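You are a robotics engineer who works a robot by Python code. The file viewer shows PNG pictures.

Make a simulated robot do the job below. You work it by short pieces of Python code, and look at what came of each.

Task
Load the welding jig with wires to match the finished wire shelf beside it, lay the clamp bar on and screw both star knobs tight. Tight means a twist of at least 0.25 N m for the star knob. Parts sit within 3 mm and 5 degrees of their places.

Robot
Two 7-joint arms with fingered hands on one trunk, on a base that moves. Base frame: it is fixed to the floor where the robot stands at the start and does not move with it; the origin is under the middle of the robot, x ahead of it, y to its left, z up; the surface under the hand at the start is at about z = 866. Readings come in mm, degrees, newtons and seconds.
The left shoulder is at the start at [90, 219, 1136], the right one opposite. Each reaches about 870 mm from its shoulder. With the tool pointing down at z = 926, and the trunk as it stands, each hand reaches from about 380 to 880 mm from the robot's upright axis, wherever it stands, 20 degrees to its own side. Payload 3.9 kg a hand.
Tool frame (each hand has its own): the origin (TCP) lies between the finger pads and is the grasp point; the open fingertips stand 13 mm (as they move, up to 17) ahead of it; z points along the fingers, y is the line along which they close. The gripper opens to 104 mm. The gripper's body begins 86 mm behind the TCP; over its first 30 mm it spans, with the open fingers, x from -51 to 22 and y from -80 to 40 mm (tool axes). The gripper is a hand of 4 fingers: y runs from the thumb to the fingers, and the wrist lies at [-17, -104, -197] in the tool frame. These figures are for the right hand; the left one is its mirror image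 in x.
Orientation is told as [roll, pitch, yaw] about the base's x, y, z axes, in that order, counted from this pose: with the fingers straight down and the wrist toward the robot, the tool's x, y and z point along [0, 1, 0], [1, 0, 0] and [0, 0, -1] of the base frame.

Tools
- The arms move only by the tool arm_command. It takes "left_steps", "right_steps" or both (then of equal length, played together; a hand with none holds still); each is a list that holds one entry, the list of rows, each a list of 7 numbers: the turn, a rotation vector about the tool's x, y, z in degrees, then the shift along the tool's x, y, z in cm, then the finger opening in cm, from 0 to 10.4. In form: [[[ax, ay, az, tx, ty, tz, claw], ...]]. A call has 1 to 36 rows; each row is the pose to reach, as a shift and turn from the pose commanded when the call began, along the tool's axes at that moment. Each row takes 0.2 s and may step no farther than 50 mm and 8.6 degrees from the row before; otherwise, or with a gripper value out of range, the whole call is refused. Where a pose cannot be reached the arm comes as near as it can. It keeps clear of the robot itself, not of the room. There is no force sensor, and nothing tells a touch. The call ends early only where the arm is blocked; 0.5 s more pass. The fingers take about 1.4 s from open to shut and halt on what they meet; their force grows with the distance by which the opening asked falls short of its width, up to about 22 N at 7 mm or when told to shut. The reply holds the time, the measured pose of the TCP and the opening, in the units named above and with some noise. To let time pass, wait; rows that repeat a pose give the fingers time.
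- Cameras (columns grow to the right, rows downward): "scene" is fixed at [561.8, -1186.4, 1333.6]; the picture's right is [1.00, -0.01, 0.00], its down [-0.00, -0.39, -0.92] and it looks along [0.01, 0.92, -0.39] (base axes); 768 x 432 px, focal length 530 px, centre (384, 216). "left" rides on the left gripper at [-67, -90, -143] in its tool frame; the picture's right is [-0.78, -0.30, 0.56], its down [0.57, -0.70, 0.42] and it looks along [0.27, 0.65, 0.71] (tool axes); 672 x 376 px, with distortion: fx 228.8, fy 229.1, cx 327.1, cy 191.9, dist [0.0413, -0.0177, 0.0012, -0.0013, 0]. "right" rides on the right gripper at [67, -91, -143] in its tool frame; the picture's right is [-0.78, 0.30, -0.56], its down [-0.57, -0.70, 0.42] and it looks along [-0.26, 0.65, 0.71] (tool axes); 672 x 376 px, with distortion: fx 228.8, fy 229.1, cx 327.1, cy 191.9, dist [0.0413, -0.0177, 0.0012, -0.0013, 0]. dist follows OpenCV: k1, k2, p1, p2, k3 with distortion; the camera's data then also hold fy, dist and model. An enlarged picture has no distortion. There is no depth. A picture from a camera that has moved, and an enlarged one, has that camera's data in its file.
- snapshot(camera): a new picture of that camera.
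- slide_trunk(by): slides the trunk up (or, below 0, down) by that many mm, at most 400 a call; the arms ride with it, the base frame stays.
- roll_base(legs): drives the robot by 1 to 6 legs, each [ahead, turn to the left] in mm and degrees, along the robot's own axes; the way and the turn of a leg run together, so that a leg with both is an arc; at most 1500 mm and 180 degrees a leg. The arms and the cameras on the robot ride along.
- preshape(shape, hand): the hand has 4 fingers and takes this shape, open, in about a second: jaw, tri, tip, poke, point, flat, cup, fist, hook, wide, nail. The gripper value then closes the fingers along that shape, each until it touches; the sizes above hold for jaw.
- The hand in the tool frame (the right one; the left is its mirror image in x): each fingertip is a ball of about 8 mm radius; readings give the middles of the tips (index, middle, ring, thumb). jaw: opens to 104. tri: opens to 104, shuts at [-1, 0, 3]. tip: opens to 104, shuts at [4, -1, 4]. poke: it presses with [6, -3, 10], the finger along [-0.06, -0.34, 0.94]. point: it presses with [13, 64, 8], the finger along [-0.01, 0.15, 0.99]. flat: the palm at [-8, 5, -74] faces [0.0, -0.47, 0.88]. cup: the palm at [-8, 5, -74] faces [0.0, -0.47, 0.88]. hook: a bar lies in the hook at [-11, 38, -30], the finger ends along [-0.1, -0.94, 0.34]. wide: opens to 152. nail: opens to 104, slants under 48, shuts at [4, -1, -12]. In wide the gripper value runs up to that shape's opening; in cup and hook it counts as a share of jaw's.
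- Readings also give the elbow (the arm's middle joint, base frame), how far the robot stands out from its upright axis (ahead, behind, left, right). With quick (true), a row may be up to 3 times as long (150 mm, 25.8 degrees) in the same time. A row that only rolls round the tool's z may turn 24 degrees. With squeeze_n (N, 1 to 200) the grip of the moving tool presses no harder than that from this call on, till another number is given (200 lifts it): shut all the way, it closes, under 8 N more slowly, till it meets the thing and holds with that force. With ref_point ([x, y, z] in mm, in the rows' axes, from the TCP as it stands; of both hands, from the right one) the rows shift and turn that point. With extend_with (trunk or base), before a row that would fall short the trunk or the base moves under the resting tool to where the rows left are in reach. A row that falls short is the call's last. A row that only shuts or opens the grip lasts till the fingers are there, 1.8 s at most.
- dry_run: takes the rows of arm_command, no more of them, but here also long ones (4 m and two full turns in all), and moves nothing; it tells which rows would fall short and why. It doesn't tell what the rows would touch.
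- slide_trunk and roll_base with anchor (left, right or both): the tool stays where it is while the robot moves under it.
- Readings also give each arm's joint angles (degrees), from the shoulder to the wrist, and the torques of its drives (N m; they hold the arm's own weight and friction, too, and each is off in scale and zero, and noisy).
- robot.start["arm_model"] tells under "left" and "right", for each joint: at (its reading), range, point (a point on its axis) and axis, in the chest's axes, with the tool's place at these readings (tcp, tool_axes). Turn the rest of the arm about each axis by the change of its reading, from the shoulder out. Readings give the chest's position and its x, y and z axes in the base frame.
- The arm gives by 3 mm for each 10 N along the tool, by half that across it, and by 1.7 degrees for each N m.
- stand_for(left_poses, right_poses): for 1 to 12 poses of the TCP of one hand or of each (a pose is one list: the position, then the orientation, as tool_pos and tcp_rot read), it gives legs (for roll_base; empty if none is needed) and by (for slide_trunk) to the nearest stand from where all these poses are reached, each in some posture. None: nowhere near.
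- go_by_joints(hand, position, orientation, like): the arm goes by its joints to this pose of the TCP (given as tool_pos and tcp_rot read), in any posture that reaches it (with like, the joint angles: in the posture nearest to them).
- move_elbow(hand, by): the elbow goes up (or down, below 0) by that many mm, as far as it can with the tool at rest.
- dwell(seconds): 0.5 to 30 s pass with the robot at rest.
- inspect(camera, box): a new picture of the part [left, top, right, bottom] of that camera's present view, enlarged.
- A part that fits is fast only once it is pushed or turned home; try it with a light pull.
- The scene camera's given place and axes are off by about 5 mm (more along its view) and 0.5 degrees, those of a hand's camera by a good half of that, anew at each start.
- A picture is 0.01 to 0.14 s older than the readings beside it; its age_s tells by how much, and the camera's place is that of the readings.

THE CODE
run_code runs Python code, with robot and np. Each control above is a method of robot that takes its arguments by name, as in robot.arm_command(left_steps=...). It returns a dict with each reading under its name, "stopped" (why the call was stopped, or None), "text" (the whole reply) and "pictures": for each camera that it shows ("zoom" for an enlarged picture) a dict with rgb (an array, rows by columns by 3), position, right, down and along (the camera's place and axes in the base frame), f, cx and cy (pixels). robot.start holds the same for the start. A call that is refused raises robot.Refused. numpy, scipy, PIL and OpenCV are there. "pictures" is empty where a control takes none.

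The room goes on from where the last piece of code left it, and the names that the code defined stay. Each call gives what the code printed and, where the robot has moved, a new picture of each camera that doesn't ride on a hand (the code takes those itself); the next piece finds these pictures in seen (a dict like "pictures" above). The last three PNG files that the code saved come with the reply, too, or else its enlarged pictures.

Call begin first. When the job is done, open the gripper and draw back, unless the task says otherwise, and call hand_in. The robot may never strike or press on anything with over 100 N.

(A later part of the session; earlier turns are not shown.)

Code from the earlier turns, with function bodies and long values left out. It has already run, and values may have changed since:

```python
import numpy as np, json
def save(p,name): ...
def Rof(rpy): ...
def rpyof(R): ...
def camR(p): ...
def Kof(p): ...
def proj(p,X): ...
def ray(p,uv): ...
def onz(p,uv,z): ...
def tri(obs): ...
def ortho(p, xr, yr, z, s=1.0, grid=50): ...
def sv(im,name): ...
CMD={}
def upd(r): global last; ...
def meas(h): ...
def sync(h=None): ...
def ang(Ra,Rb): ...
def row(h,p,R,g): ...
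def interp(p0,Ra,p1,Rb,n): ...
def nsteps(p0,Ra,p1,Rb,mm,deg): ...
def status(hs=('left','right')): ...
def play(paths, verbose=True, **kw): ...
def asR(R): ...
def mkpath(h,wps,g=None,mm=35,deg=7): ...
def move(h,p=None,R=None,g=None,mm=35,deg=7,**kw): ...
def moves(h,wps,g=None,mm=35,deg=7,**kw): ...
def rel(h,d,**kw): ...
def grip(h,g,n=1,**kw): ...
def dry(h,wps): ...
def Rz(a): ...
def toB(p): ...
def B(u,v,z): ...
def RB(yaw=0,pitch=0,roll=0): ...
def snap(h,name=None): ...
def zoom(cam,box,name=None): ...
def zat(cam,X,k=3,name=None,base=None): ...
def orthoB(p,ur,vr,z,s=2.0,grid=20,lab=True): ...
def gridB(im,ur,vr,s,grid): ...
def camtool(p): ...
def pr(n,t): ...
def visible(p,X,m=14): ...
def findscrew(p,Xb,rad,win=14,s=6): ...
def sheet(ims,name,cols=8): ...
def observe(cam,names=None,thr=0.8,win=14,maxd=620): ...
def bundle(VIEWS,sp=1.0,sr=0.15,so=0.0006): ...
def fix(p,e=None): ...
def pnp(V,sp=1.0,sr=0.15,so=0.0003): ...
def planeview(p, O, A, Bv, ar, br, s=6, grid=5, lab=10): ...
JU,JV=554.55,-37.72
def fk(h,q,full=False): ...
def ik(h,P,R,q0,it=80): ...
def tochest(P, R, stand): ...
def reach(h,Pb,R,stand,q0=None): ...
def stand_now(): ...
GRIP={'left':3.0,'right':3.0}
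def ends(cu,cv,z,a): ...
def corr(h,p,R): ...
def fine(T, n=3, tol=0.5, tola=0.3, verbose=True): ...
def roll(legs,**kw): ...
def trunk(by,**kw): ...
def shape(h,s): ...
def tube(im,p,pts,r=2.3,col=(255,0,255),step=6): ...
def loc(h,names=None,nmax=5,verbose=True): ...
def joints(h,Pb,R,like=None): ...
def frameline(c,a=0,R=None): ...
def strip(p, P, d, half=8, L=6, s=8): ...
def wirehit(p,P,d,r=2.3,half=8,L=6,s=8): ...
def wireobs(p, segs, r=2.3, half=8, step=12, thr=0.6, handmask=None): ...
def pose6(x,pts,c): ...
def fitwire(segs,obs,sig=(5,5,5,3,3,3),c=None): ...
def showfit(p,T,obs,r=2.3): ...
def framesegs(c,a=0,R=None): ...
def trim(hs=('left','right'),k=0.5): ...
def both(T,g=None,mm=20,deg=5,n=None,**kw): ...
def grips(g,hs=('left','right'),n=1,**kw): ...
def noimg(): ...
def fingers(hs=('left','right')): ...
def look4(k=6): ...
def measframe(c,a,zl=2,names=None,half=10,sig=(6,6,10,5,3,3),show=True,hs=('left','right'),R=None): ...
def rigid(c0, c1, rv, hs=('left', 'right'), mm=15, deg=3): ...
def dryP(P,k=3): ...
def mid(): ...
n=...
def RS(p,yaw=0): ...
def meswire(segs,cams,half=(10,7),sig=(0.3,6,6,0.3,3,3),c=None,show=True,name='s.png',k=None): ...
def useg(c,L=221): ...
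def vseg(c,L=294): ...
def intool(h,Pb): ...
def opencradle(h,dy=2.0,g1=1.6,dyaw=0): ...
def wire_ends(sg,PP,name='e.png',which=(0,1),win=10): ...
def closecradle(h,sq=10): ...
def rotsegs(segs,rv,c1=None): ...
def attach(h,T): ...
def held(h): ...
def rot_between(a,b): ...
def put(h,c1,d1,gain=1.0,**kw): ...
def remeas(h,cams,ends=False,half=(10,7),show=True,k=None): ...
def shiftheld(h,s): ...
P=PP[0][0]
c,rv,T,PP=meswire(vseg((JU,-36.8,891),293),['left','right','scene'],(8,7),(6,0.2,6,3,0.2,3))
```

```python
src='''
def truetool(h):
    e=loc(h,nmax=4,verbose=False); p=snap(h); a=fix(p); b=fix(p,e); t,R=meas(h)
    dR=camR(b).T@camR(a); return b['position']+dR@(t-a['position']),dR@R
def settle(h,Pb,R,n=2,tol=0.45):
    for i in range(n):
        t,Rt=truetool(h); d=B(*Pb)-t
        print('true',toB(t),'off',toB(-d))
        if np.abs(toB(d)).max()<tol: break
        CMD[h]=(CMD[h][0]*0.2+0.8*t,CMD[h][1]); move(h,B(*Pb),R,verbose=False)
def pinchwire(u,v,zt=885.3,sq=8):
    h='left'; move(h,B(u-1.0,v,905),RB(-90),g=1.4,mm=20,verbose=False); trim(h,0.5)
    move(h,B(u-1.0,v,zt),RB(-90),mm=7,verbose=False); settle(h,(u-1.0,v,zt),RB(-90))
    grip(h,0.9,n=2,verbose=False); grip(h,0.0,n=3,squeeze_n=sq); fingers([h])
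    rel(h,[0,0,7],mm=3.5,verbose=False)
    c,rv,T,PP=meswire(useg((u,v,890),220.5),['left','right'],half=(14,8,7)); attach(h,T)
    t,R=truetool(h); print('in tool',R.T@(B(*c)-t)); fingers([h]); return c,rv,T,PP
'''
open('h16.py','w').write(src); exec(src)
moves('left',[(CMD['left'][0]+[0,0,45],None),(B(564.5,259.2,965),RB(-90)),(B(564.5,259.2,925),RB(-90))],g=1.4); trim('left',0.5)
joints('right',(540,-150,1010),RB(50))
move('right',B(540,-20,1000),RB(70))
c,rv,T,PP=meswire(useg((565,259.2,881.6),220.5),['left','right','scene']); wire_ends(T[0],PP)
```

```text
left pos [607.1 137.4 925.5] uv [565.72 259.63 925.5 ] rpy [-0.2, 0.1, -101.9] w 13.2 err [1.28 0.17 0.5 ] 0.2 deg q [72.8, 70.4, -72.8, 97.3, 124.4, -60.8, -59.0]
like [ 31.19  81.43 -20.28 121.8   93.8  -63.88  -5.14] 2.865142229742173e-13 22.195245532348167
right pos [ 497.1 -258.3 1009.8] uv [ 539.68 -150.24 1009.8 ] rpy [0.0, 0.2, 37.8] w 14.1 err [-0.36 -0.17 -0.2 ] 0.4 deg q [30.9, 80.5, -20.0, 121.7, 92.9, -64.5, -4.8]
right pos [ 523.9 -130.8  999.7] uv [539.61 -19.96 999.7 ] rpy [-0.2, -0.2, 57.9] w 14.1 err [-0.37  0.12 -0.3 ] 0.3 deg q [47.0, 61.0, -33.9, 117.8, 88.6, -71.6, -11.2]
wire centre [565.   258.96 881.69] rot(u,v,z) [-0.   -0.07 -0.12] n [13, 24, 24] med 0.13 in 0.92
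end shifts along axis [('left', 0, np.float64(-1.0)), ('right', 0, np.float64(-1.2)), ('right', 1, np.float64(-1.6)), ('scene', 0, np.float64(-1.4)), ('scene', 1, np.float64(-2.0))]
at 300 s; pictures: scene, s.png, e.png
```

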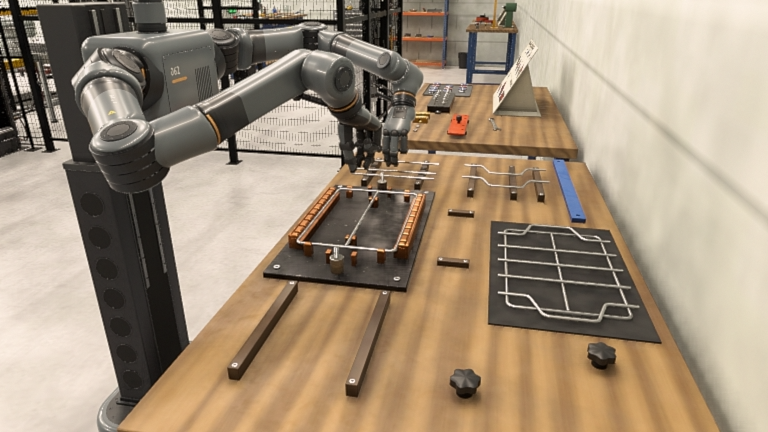

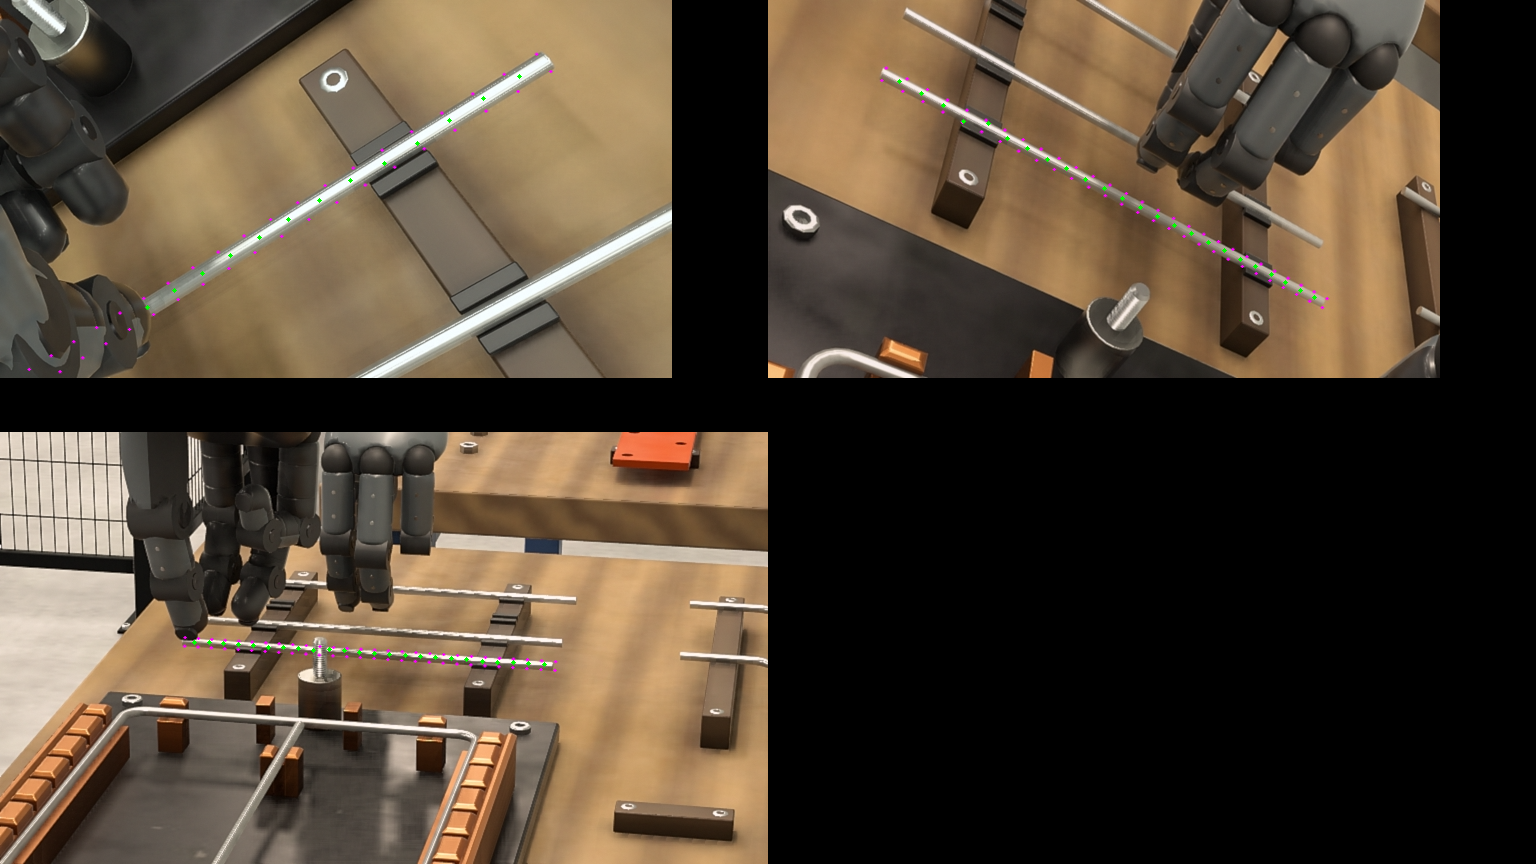

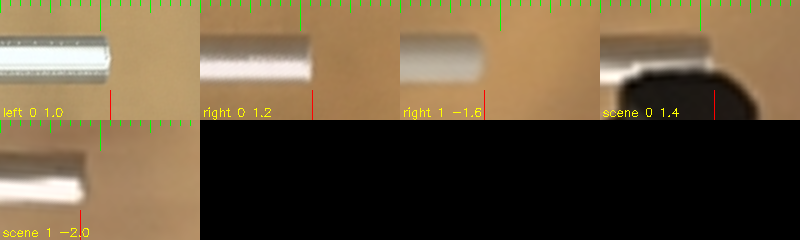

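```python
s=open('h16.py').read().replace('220.5','220'); open('h16.py','w').write(s); exec(s)
c,rv,T,PP=pinchwire(563.6,259.0)
```

```text
true [560.68 259.58 885.76] off [-1.92  0.58  0.46]
true [560.98 259.78 884.27] off [-1.62  0.78 -1.03]
left pos [606.2 137.4 886. ] uv [564.84 259.45 886.  ] rpy [0.4, 0.1, -101.8] w 3.5 err [ 2.28 -0.02  0.7 ] 0.4 deg q [69.3, 68.1, -73.9, 96.1, 121.9, -57.3, -61.1]
left 3.5 [[-7.9, 8.6, 3.5], [10.6, 8.9, 3.6], [30.4, -7.0, -59.9], [0.2, -8.2, 1.9]]
wire centre [563.6  261.09 888.37] rot(u,v,z) [ 0.   -2.77  3.27] n [14, 19] med 0.01 in 0.97
in tool [ 1.23 -3.85  3.65]
left 2.9 [[-7.9, 8.6, 3.5], [11.0, 8.2, 4.0], [30.3, -5.0, -62.3], [-0.5, -9.2, 2.0]]
at 306 s; pictures: scene, s.png
```

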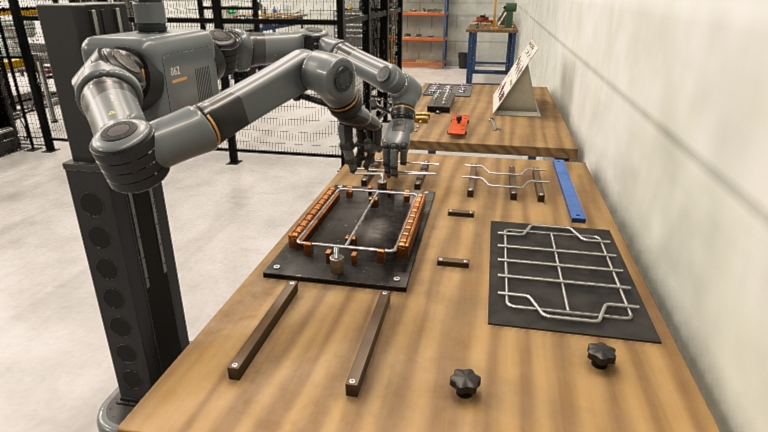

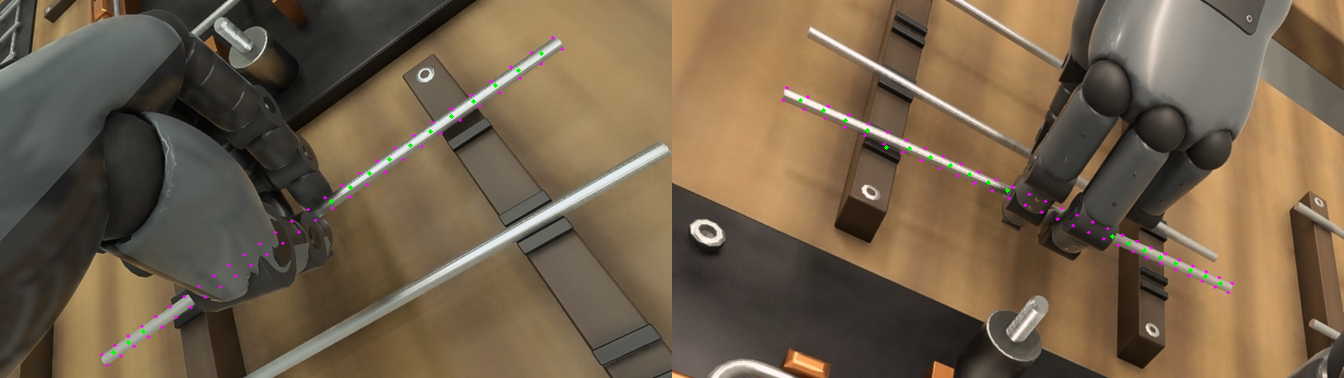

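```python
put('left',[563.6,260.5,896],[1,0,0],mm=3,deg=1.5)
T,PP=remeas('left',['left','right'],show=False)
upd(robot.dwell(seconds=3)); fingers(['left'])
T,PP=remeas('left',['left','right'],ends=True)
```

```text
left pos [606.7 135.7 901.1] uv [565.68 257.89 901.1 ] rpy [-2.3, -0.2, -105.0] w 2.8 err [ 2.82 -1.19  1.13] 0.5 deg q [70.4, 66.1, -72.3, 92.1, 124.7, -63.9, -63.5]
wire centre [563.6  260.36 896.02] rot(u,v,z) [-0.   -0.68  0.52] n [14, 19] med 0.03 in 0.97
ends [453.61 259.37 894.7 ] [673.59 261.35 897.33] in tool [-2.   -2.37  5.16]
left 2.9 [[-7.2, 8.9, 3.7], [10.8, 7.7, 4.8], [30.0, -5.3, -64.6], [-0.5, -9.2, 2.0]]
wire centre [563.6  260.49 895.73] rot(u,v,z) [-0.    3.46 -0.91] n [13, 19] med 0.09 in 0.91
ends [453.73 261.23 901.05] [673.47 259.74 890.4 ] in tool [-1.77 -2.35  5.14]
end shifts along axis [('left', 0, np.float64(-0.0)), ('left', 1, np.float64(0.1)), ('right', 0, np.float64(-0.1)), ('right', 1, np.float64(0.0))]
at 311 s; pictures: scene, s.png, e.png
```

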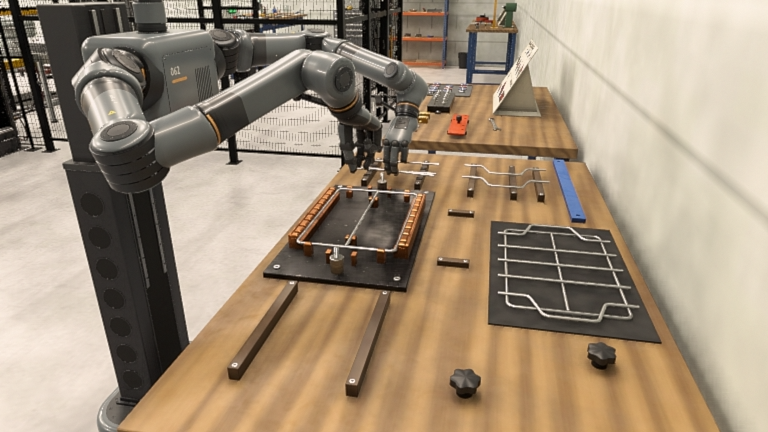

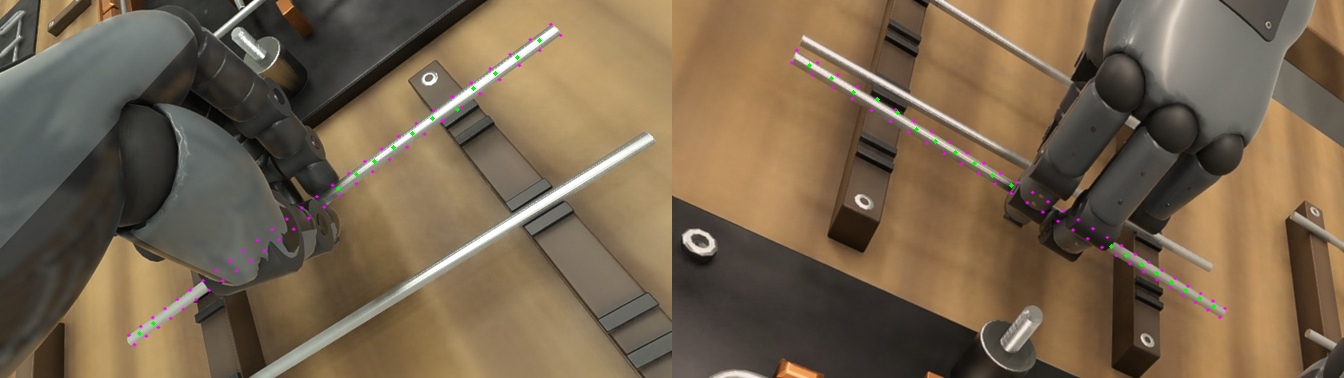

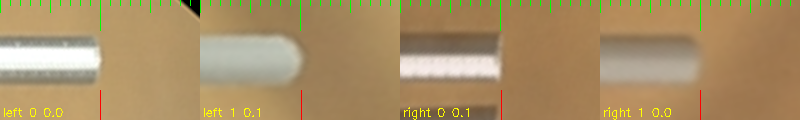

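```python
for i in range(3):
    upd(robot.dwell(seconds=2.5)); fingers(['left'])
    T,PP=remeas('left',['left','right'],show=(i==2))
```

```text
left 3.9 [[-6.7, 8.1, 2.7], [10.6, 8.2, 3.7], [30.0, -5.3, -64.6], [-0.5, -9.2, 2.0]]
wire centre [563.6  260.83 896.06] rot(u,v,z) [ 0.   -2.82  0.4 ] n [13, 18] med 0.04 in 0.97
ends [453.6  260.81 895.97] [673.6  260.85 896.15] in tool [-1.8  -2.69  4.81]
left 3.2 [[-6.7, 8.1, 2.7], [10.6, 8.2, 3.7], [30.0, -5.3, -64.6], [-0.5, -9.2, 2.0]]
wire centre [563.6  260.84 895.83] rot(u,v,z) [ 0.    1.41 -1.64] n [13, 19] med 0.08 in 0.94
ends [453.68 263.97 898.44] [673.52 257.72 893.22] in tool [-1.79 -2.7   5.04]
left 3.2 [[-6.7, 8.1, 2.7], [10.6, 8.2, 3.7], [30.0, -5.3, -64.6], [-0.5, -9.2, 2.0]]
wire centre [563.6  260.83 895.87] rot(u,v,z) [-0.   -0.01 -0.  ] n [13, 19] med 0.10 in 0.94
ends [453.68 263.96 898.46] [673.52 257.71 893.28] in tool [-1.79 -2.7   5.  ]
at 318 s; pictures: scene, s.png
```

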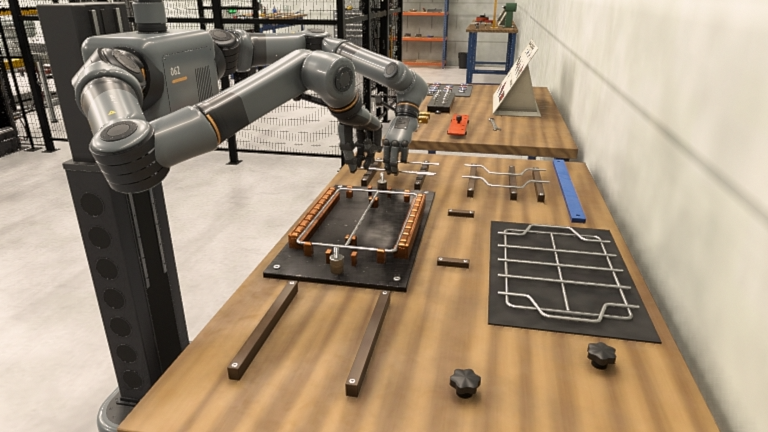

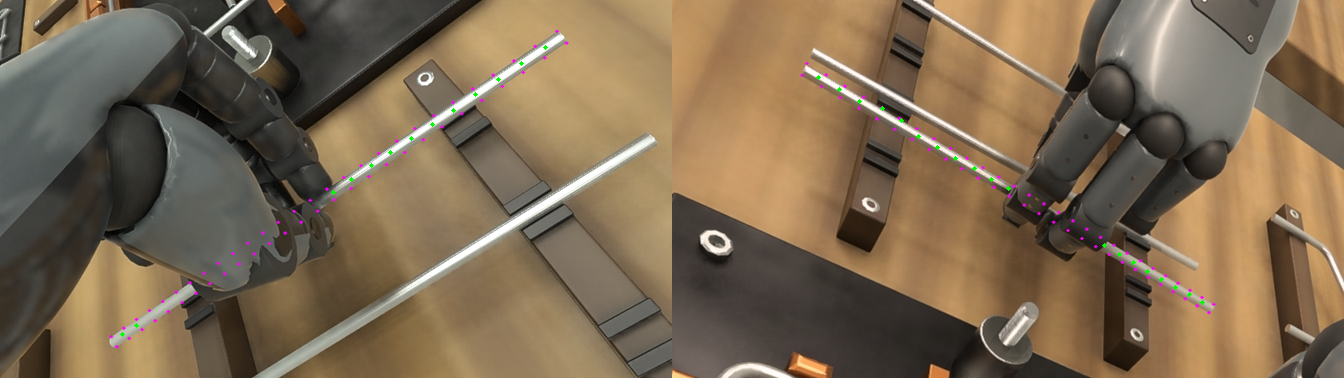

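```python
put('left',[563.6,260.5,945],[1,0,0],mm=12,deg=2,verbose=False)
P=rigid(held('left')[0].mean(0),[JU,JV-60,945],[12,0,0],hs=['left'],mm=25,deg=3); n=len(P['left'])
P['right']=[(a,b,GRIP['right']) for a,b in interp(*CMD['right'],B(500,-380,1000),RB(65),n)]
print(dryP(P)[:120]); play(P)
put('left',[JU,JV-60,912],[1,0,0],mm=10,verbose=False); fingers(['left'])
T,PP=remeas('left',['left','right','scene'],ends=True,half=(12,8,7))
```

```text
Traceback (most recent call last):
  File "code59", line 2, in <module>
    put('left',[563.6,260.5,945],[1,0,0],mm=12,deg=2,verbose=False)
    ~~~^^^^^^^^^^^^^^^^^^^^^^^^^^^^^^^^^^^^^^^^^^^^^^^^^^^^^^^^^^^^
TypeError: rigid() got an unexpected keyword argument 'verbose'
at 318 s; pictures: none, as the robot has not moved
```

```python
put('left',[563.6,260.5,945],[1,0,0],mm=12,deg=2)
P=rigid(held('left')[0].mean(0),[JU,JV-60,945],[12,0,0],hs=['left'],mm=25,deg=3); n=len(P['left'])
P['right']=[(a,b,GRIP['right']) for a,b in interp(*CMD['right'],B(500,-380,1000),RB(65),n)]
t=dryP(P); print(t[:120])
if t.startswith('every'):
    play(P)
    put('left',[JU,JV-60,912],[1,0,0],mm=10); fingers(['left'])
    T,PP=remeas('left',['left','right','scene'],ends=True,half=(12,8,7))
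```

```text
left pos [605.7 135.1 950.1] uv [564.82 257.09 950.1 ] rpy [-1.4, 0.2, -103.7] w 3.2 err [ 1.92 -1.44  1.02] 0.3 deg q [74.0, 69.8, -70.9, 95.8, 125.7, -65.2, -59.1]
every row is in reach
left fingertips at the last pose, as now bent (base frame): [[514.0, -218.0, 943.0], [532.0, -222.
left pos [ 522.8 -212.2  948.1] uv [555.32 -99.84 948.1 ] rpy [-1.7, 12.3, -103.6] w 3.2 err [ 1.91  0.7  -0.39] 0.3 deg q [94.8, 13.1, -79.7, 65.3, 107.9, -62.8, -25.0]
right pos [ 411.2 -475.   999. ] uv [ 500.31 -380.    999.  ] rpy [-0.1, 0.1, 53.1] w 14.1 err [ 0.3  -0.06 -1.  ] 0.1 deg q [7.6, 89.2, 2.8, 92.1, 121.4, -80.8, -59.7]
left pos [ 524.2 -212.8  914.8] uv [ 556.81 -100.13  914.8 ] rpy [-1.7, 12.2, -103.7] w 3.2 err [ 3.31  0.1  -0.69] 0.3 deg q [91.8, 11.4, -80.9, 64.0, 105.9, -60.7, -26.0]
left 3.2 [[-6.7, 8.1, 2.7], [10.6, 8.2, 3.7], [30.0, -5.3, -64.6], [-0.5, -9.2, 2.0]]
wire centre [554.55 -97.96 910.92] rot(u,v,z) [ 0.    0.02 -0.32] n [13, 18, 15] med 0.14 in 0.83
ends [444.55 -97.34 910.96] [664.55 -98.58 910.89] in tool [-2.21 -1.24  4.3 ]
end shifts along axis [('left', 0, np.float64(0.1)), ('left', 1, np.float64(-0.5)), ('right', 0, np.float64(0.3)), ('right', 1, np.float64(0.5)), ('scene', 0, np.float64(9.0)), ('scene', 1, np.float64(-0.3))]
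at 326 s; pictures: scene, s.png, e.png
```

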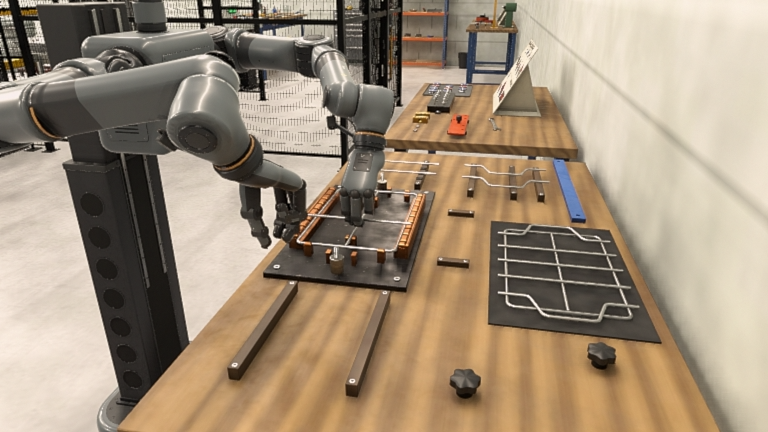

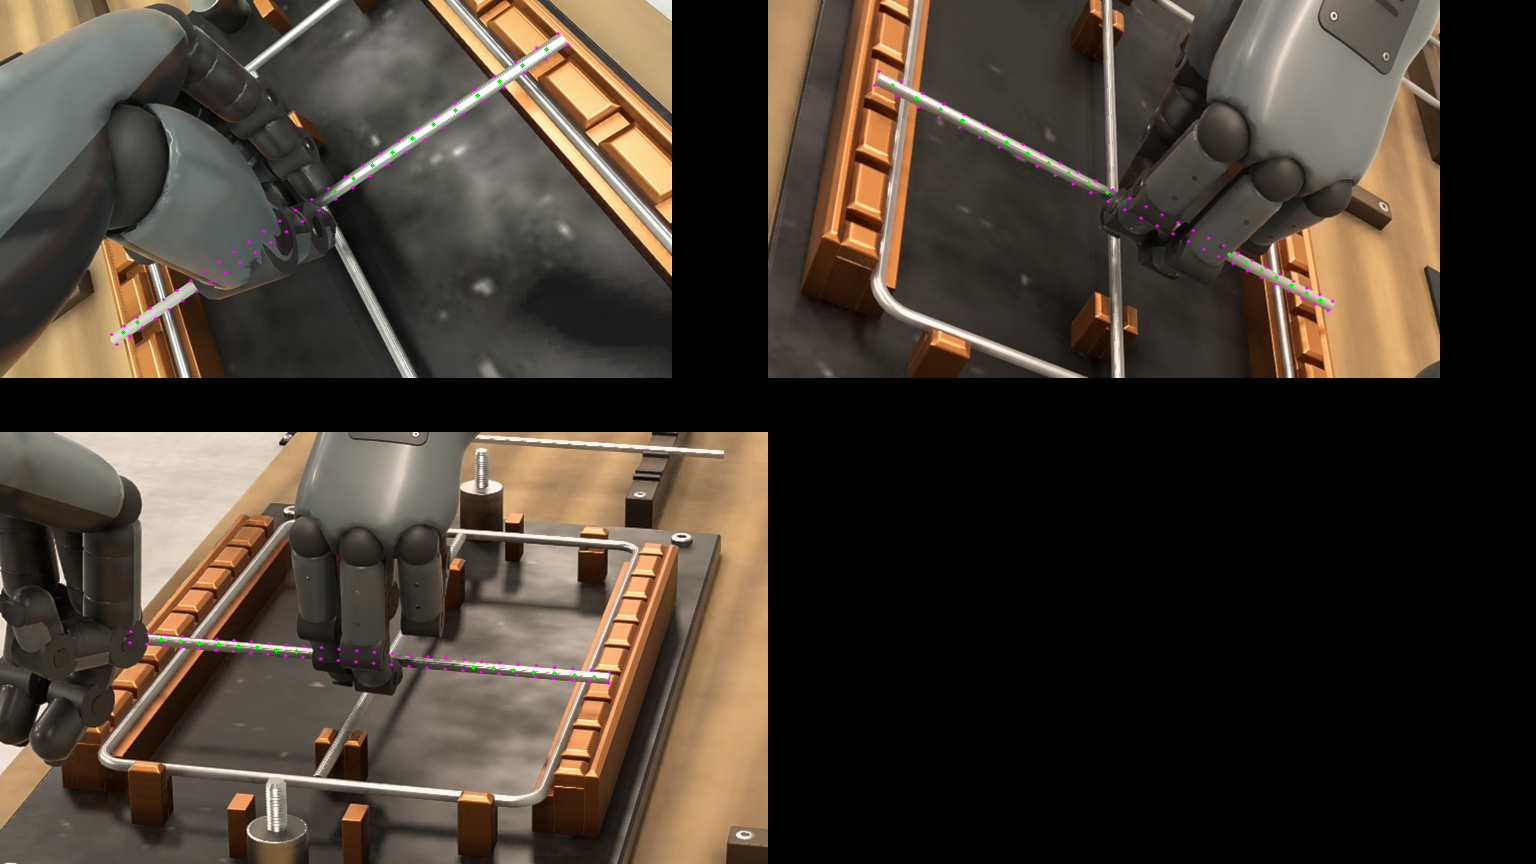

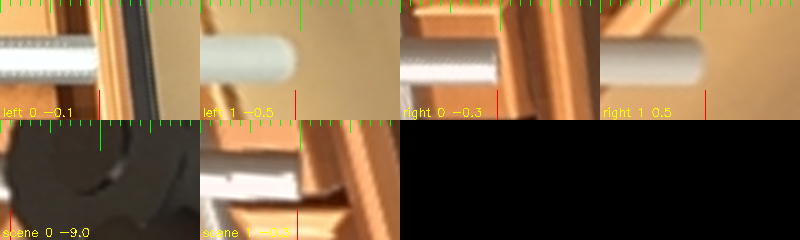

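```python
put('left',[JU,JV-60,904],[1,0,0],mm=3.5)
put('left',[JU,JV-60,900],[1,0,0],mm=2)
T,PP=remeas('left',['left','right','scene'],half=(8,7)); fingers(['left'])
```

```text
left pos [ 522.2 -213.7  908.9] uv [ 555.04 -101.43  908.9 ] rpy [-1.7, 12.4, -103.2] w 3.2 err [ 1.25 -1.03  0.33] 0.4 deg q [92.4, 11.3, -82.5, 63.9, 106.9, -59.4, -25.7]
left pos [ 523.2 -213.   903.7] uv [ 555.88 -100.54  903.7 ] rpy [-1.7, 12.3, -103.1] w 3.2 err [ 2.25 -0.33 -0.87] 0.4 deg q [91.9, 11.1, -82.5, 63.5, 106.7, -59.2, -26.0]
wire centre [554.55 -97.92 900.56] rot(u,v,z) [0.   0.07 0.15] n [13, 17, 16] med 0.18 in 0.83
ends [444.55 -98.2  900.68] [664.55 -97.64 900.43] in tool [-1.27 -1.86  3.66]
left 3.2 [[-6.7, 8.1, 2.7], [10.6, 8.2, 3.7], [30.0, -5.3, -64.6], [-0.5, -9.2, 2.0]]
at 327 s; pictures: scene, s.png
```

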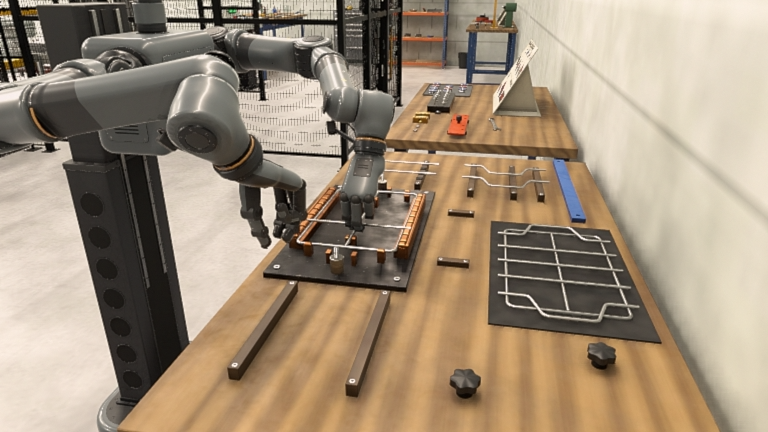

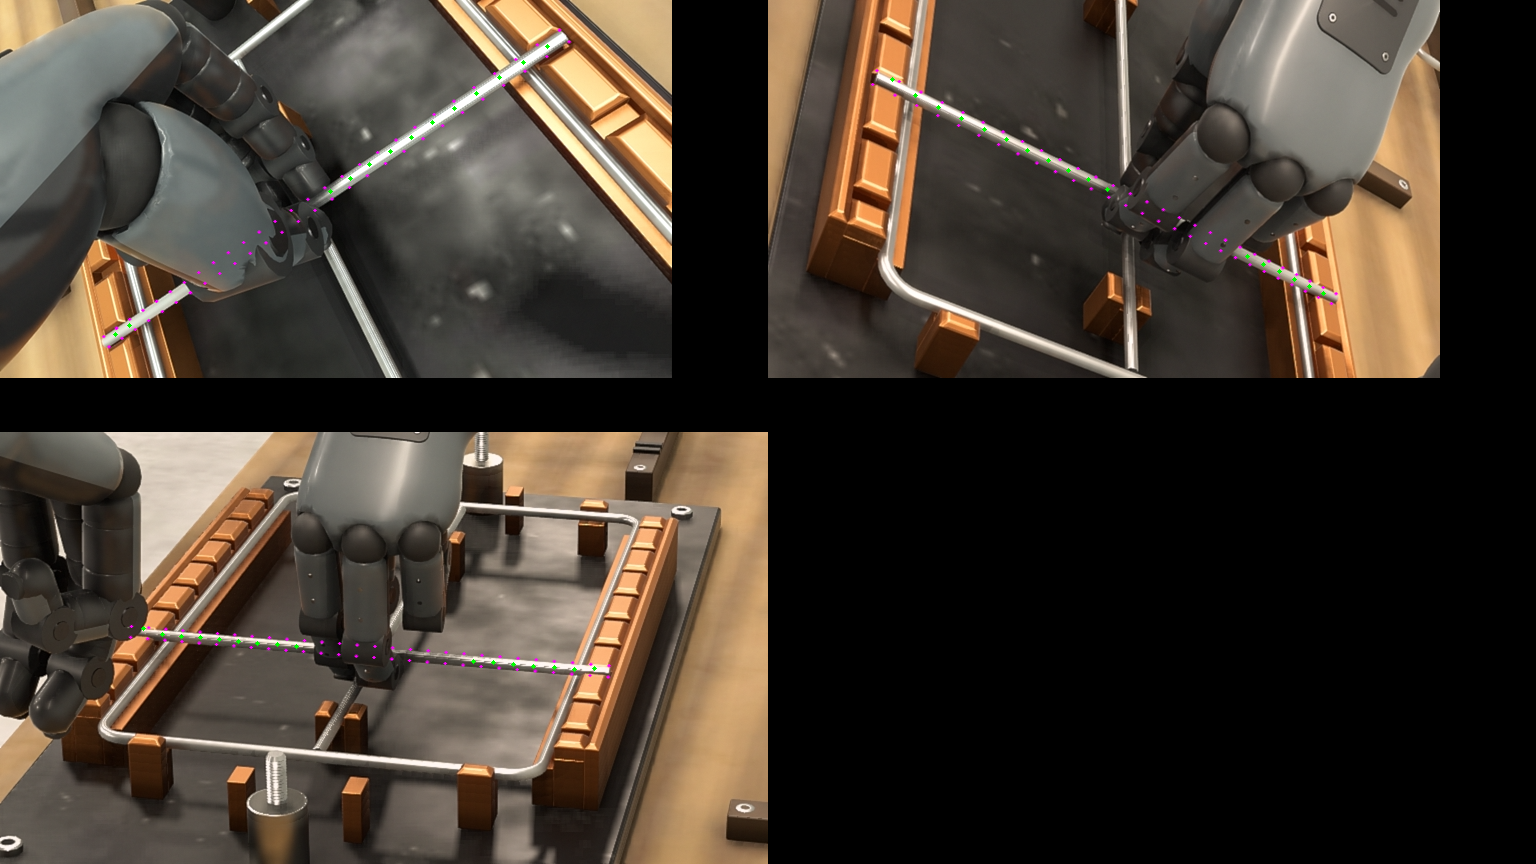

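```python
def release(h,g=1.1,up=40):
    p0,Ra=CMD[h]
    play({h:[(p0,Ra,g),(p0+[0,0,0.5],Ra,g),(p0+[0,0,1.5],Ra,g),(p0+[0,0,4],Ra,g)]},verbose=False)
    move(h,p0+[0,0,up],None,mm=8); trim(h,0.5)
release('left')
c,rv,T,PP=meswire(useg((JU,JV-60,896.5),220),['left','right','scene'],(8,7)); print(T); wire_ends(T[0],PP)
```

```text
left pos [ 521.8 -214.1  944.8] uv [ 554.73 -101.9   944.8 ] rpy [-1.7, 12.2, -103.1] w 12.6 err [ 0.85 -1.43  0.23] 0.3 deg q [94.6, 13.2, -79.7, 65.6, 107.4, -62.5, -24.4]
wire centre [554.55 -97.62 896.65] rot(u,v,z) [0.   0.25 0.11] n [13, 22, 22] med 0.27 in 0.98
[[[444.55 -97.84 897.13]
  [664.55 -97.41 896.18]]]
end shifts along axis [('left', 0, np.float64(-0.1)), ('right', 0, np.float64(0.3)), ('right', 1, np.float64(8.0)), ('scene', 0, np.float64(9.0)), ('scene', 1, np.float64(-2.9))]
at 331 s; pictures: scene, s.png, e.png
```

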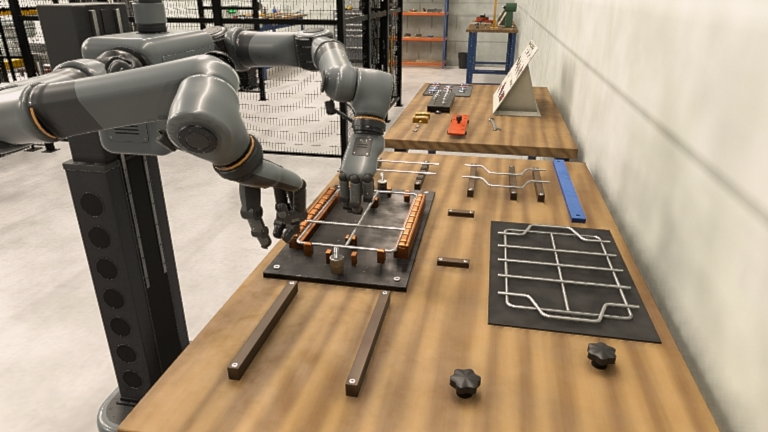

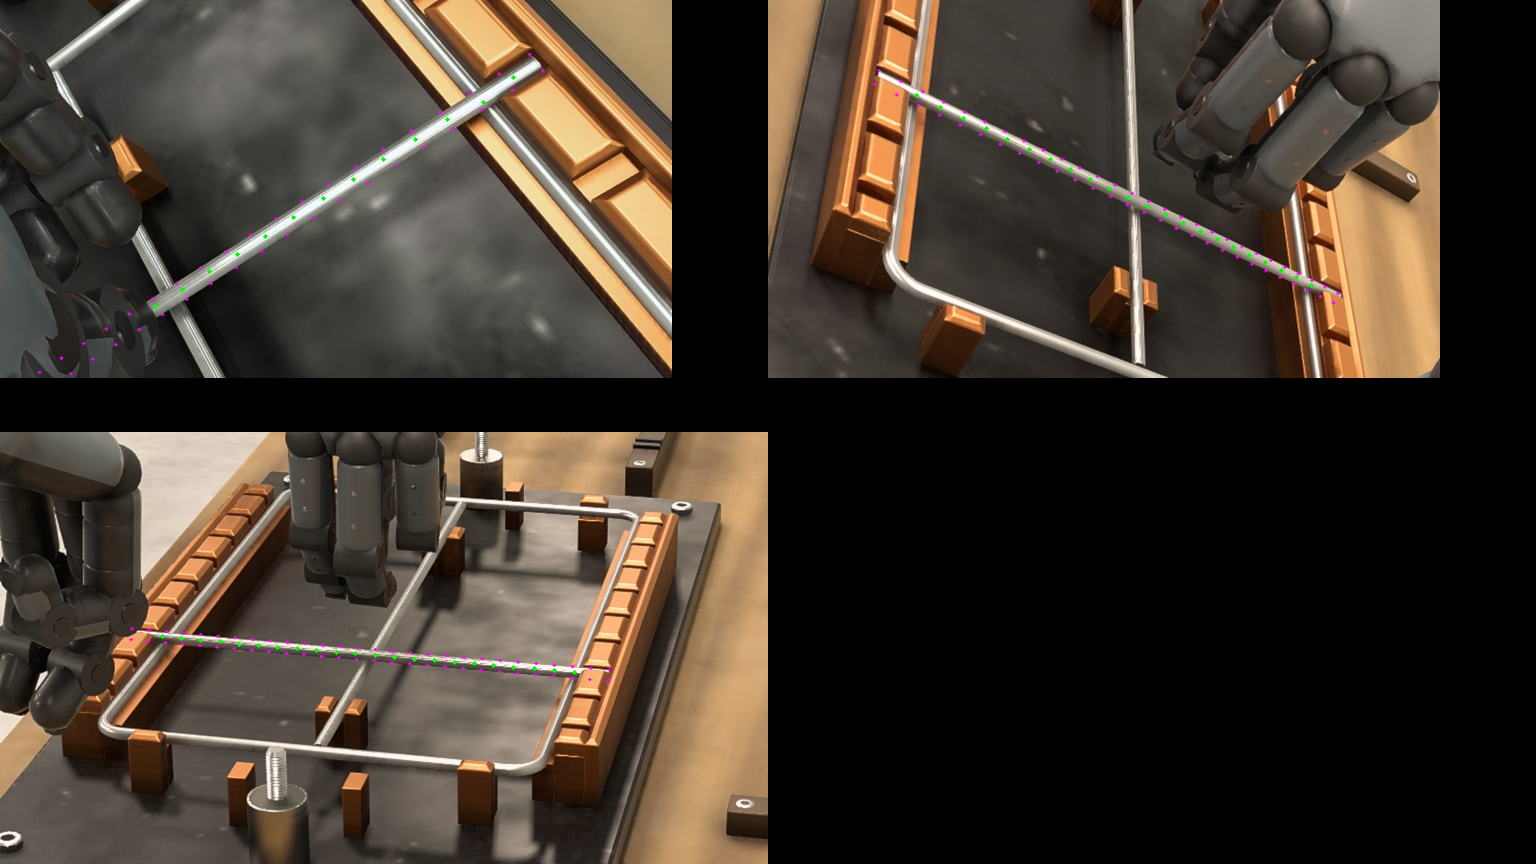

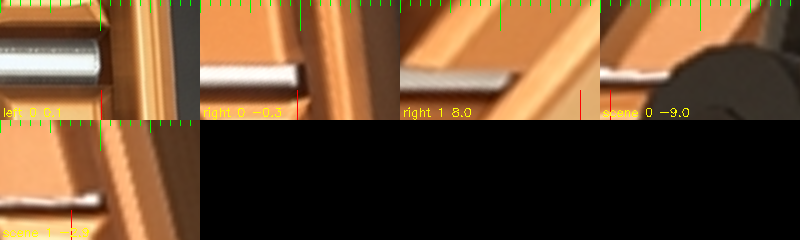

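```python
def tostock(v):
    move('left',CMD['left'][0]*[1,1,0]+[0,0,960],None,verbose=False)
    both({'left':(B(564,v,960),RB(-90)),'right':(B(540,v-280,1000),RB(70))},mm=35,deg=6); trim(k=0.5)
    move('left',B(564,v,925),RB(-90),g=1.4,verbose=False); trim('left',0.5)
    c,rv,T,PP=meswire(useg((564.9,v,881.6),220),['left','right'],show=False); o=wire_ends(T[0],PP)
    s=[x[2] for x in o if abs(x[2])<3]; return 564.9+np.median(s),c[1]
u,v=tostock(301.3); print(u,v)
c,rv,T,PP=pinchwire(u,v)
```

```text
left pos [615.3 179.5 958.5] uv [565.06 302.52 958.5 ] rpy [0.0, 0.1, -102.1] w 12.7 err [ 1.29  0.97 -1.5 ] 0.2 deg q [72.0, 74.9, -68.9, 95.3, 127.5, -67.1, -63.1]
right pos [ 534.2  -91.3 1000.5] uv [ 541.55   20.82 1000.5 ] rpy [0.2, 0.2, 58.0] w 14.1 err [ 1.41 -0.79  0.5 ] 0.3 deg q [51.5, 56.0, -38.7, 116.8, 84.5, -71.4, -6.1]
wire centre [564.9  301.71 881.46] rot(u,v,z) [-0.    0.05 -0.01] n [13, 24] med 0.04 in 0.86
end shifts along axis [('left', 0, np.float64(-0.0)), ('right', 0, np.float64(-0.1)), ('right', 1, np.float64(0.1))]
564.9 301.70783763800307
true [561.25 300.28 884.6 ] off [-2.65 -1.43 -0.7 ]
true [566.17 303.8  885.72] off [2.27 2.09 0.42]
left pos [615.1 177.5 885.4] uv [565.28 300.52 885.4 ] rpy [0.0, 0.1, -102.1] w 0.2 err [ 1.11 -1.45  0.1 ] 0.2 deg q [68.0, 71.3, -73.0, 93.5, 125.3, -60.8, -67.0]
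left 0.2 [[-7.4, 8.3, 3.5], [10.5, 7.6, 4.3], [30.4, -7.6, -58.3], [0.2, -9.3, 3.1]]
wire centre [564.9  303.88 890.01] rot(u,v,z) [ 0.   -0.03  1.08] n [13, 19] med 0.11 in 0.88
in tool [ 2.82 -3.55  2.02]
left 0.2 [[-7.4, 8.3, 3.5], [10.5, 7.6, 4.3], [30.4, -6.3, -63.7], [0.2, -9.3, 3.1]]
at 342 s; pictures: scene, e.png, s.png
```

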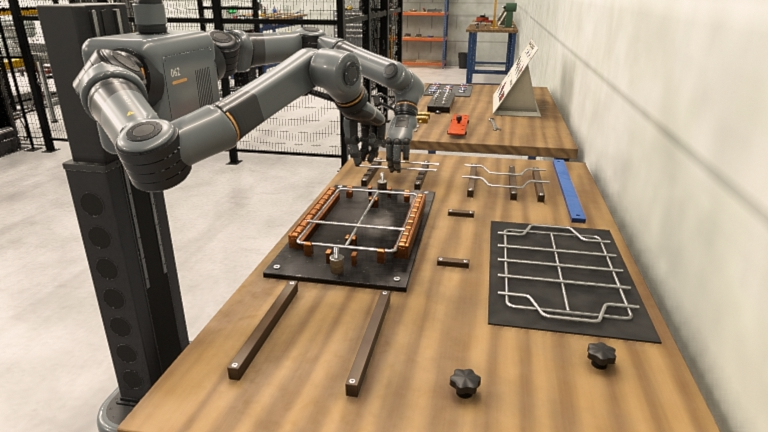

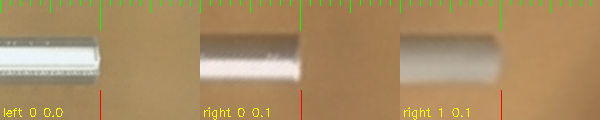

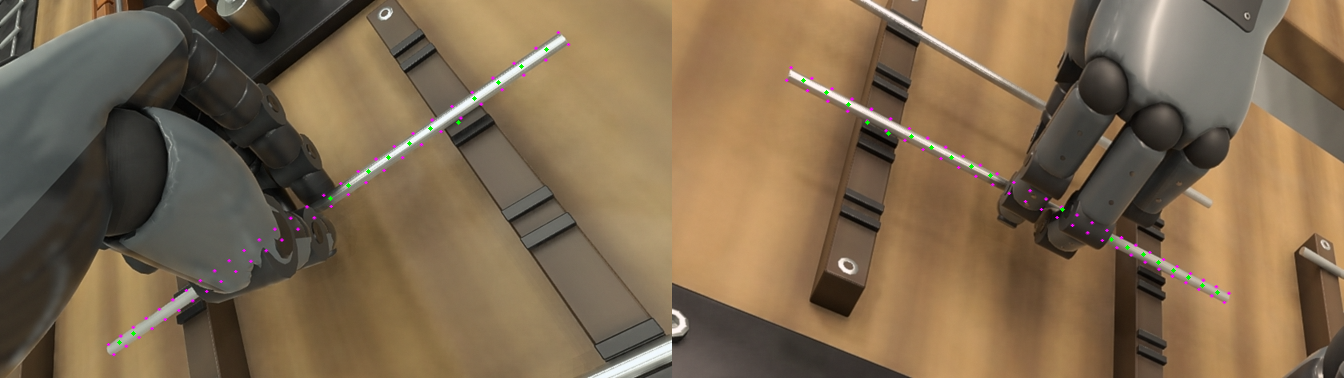

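```python
put('left',[564.9,303,896],[1,0,0],mm=3,deg=1.5)
for i in range(2):
    upd(robot.dwell(seconds=2.5)); fingers(['left'])
    T,PP=remeas('left',['left','right'],show=(i==1),half=(12,8,7))
```

```text
left pos [614.9 176.3 898.7] uv [565.33 299.31 898.7 ] rpy [0.0, 0.1, -102.9] w 0.1 err [ 1.12 -1.81  0.41] 0.1 deg q [68.8, 71.7, -72.1, 93.8, 125.7, -62.3, -66.8]
left 0.7 [[-7.4, 8.3, 3.5], [11.6, 7.8, 3.6], [30.2, -4.8, -64.8], [-0.2, -8.7, 3.0]]
wire centre [564.9  302.03 895.35] rot(u,v,z) [-0.    0.15  2.57] n [14, 20] med 0.06 in 0.94
ends [455.01 297.1  895.63] [674.79 306.96 895.06] in tool [-0.33 -2.55  3.16]
left 0.1 [[-7.4, 8.3, 3.5], [11.6, 7.8, 3.6], [30.2, -4.8, -64.8], [0.6, -8.5, 2.8]]
wire centre [564.9  302.14 895.24] rot(u,v,z) [-0.   -0.03 -1.04] n [13, 20] med 0.02 in 0.91
ends [454.94 299.2  895.47] [674.86 305.07 895.01] in tool [-0.33 -2.65  3.26]
at 348 s; pictures: scene, s.png
```

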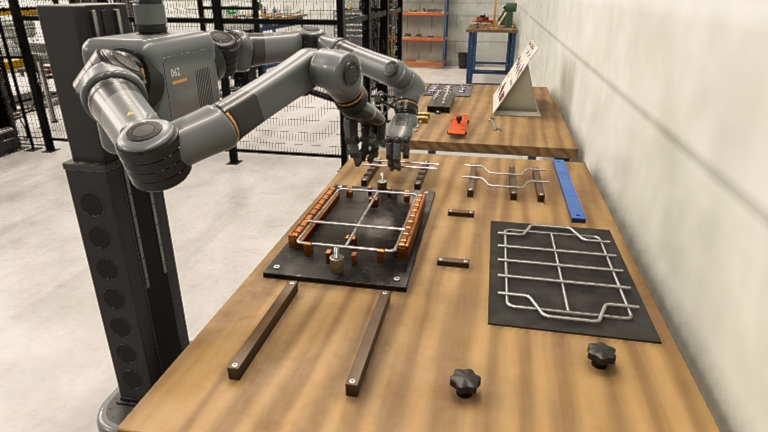

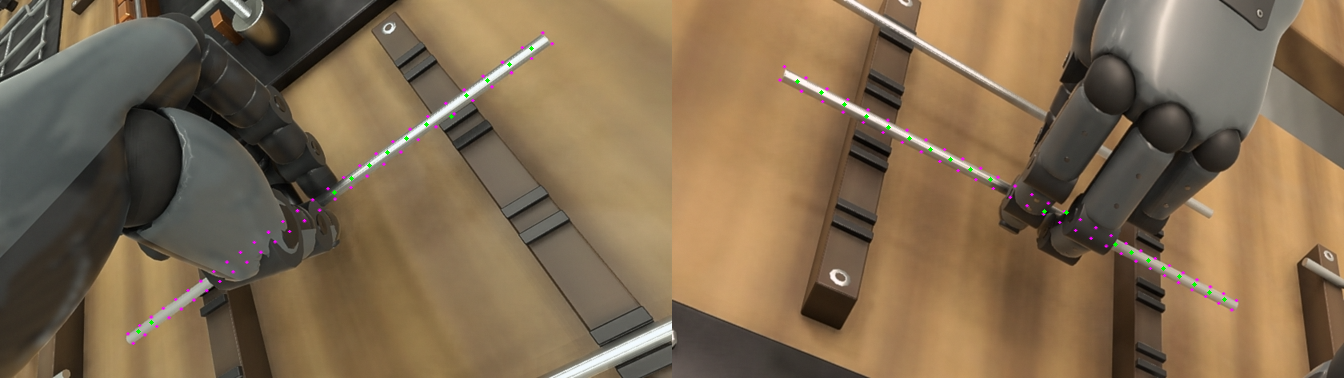

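```python
def carry(vs):
    c=held('left')[0].mean(0)
    put('left',[c[0],c[1],945],[1,0,0],mm=12,deg=2)
    P=rigid(held('left')[0].mean(0),[JU,vs,945],[12,0,0],hs=['left'],mm=25,deg=3); n=len(P['left'])
    P['right']=[(a,b,GRIP['right']) for a,b in interp(*CMD['right'],B(490,vs-280,1010),RB(65),n)]
    t=dryP(P); print(t[:20])
    if t.startswith('every'):
        play(P)
        put('left',[JU,vs,910],[1,0,0],mm=10); fingers(['left'])
        return remeas('left',['left','right','scene'],ends=True,half=(13,8,7))
T,PP=carry(JV)
```

```text
left pos [614.6 176.7 947.9] uv [564.96 299.64 947.9 ] rpy [0.1, 0.1, -104.3] w 0.6 err [ 0.86 -1.44 -0.14] 0.2 deg q [73.8, 74.3, -71.3, 94.7, 128.8, -67.2, -65.5]
every row is in reac
left pos [ 534.5 -154.2  948.5] uv [554.81 -40.67 948.5 ] rpy [-0.3, 11.8, -104.5] w 0.4 err [ 1.09 -1.33  0.79] 0.3 deg q [93.7, 26.3, -81.4, 80.1, 108.4, -60.2, -25.1]
right pos [ 414.4 -411.1 1009.4] uv [ 490.26 -316.81 1009.4 ] rpy [-0.2, -0.2, 53.4] w 14.1 err [ 0.45  0.83 -0.6 ] 0.4 deg q [0.6, 90.8, 10.4, 104.6, 121.6, -75.7, -50.4]
left pos [ 534.4 -154.1  912.9] uv [554.69 -40.59 912.9 ] rpy [-0.3, 11.8, -104.5] w 0.4 err [ 0.99 -1.23  0.19] 0.3 deg q [90.7, 24.8, -83.0, 79.4, 105.9, -57.8, -25.6]
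left 0.4 [[-7.4, 8.3, 3.5], [11.6, 7.8, 3.6], [30.2, -4.8, -64.8], [0.6, -8.5, 2.8]]
wire centre [554.55 -38.71 911.35] rot(u,v,z) [-0.    0.76  0.11] n [13, 17, 19] med 0.10 in 0.94
ends [444.56 -38.93 912.82] [664.54 -38.49 909.88] in tool [-0.22 -1.52  1.9 ]
end shifts along axis [('left', 0, np.float64(0.4)), ('left', 1, np.float64(0.9)), ('right', 0, np.float64(0.6)), ('right', 1, np.float64(0.1)), ('scene', 0, np.float64(0.2)), ('scene', 1, np.float64(1.3))]
at 356 s; pictures: scene, s.png, e.png
```

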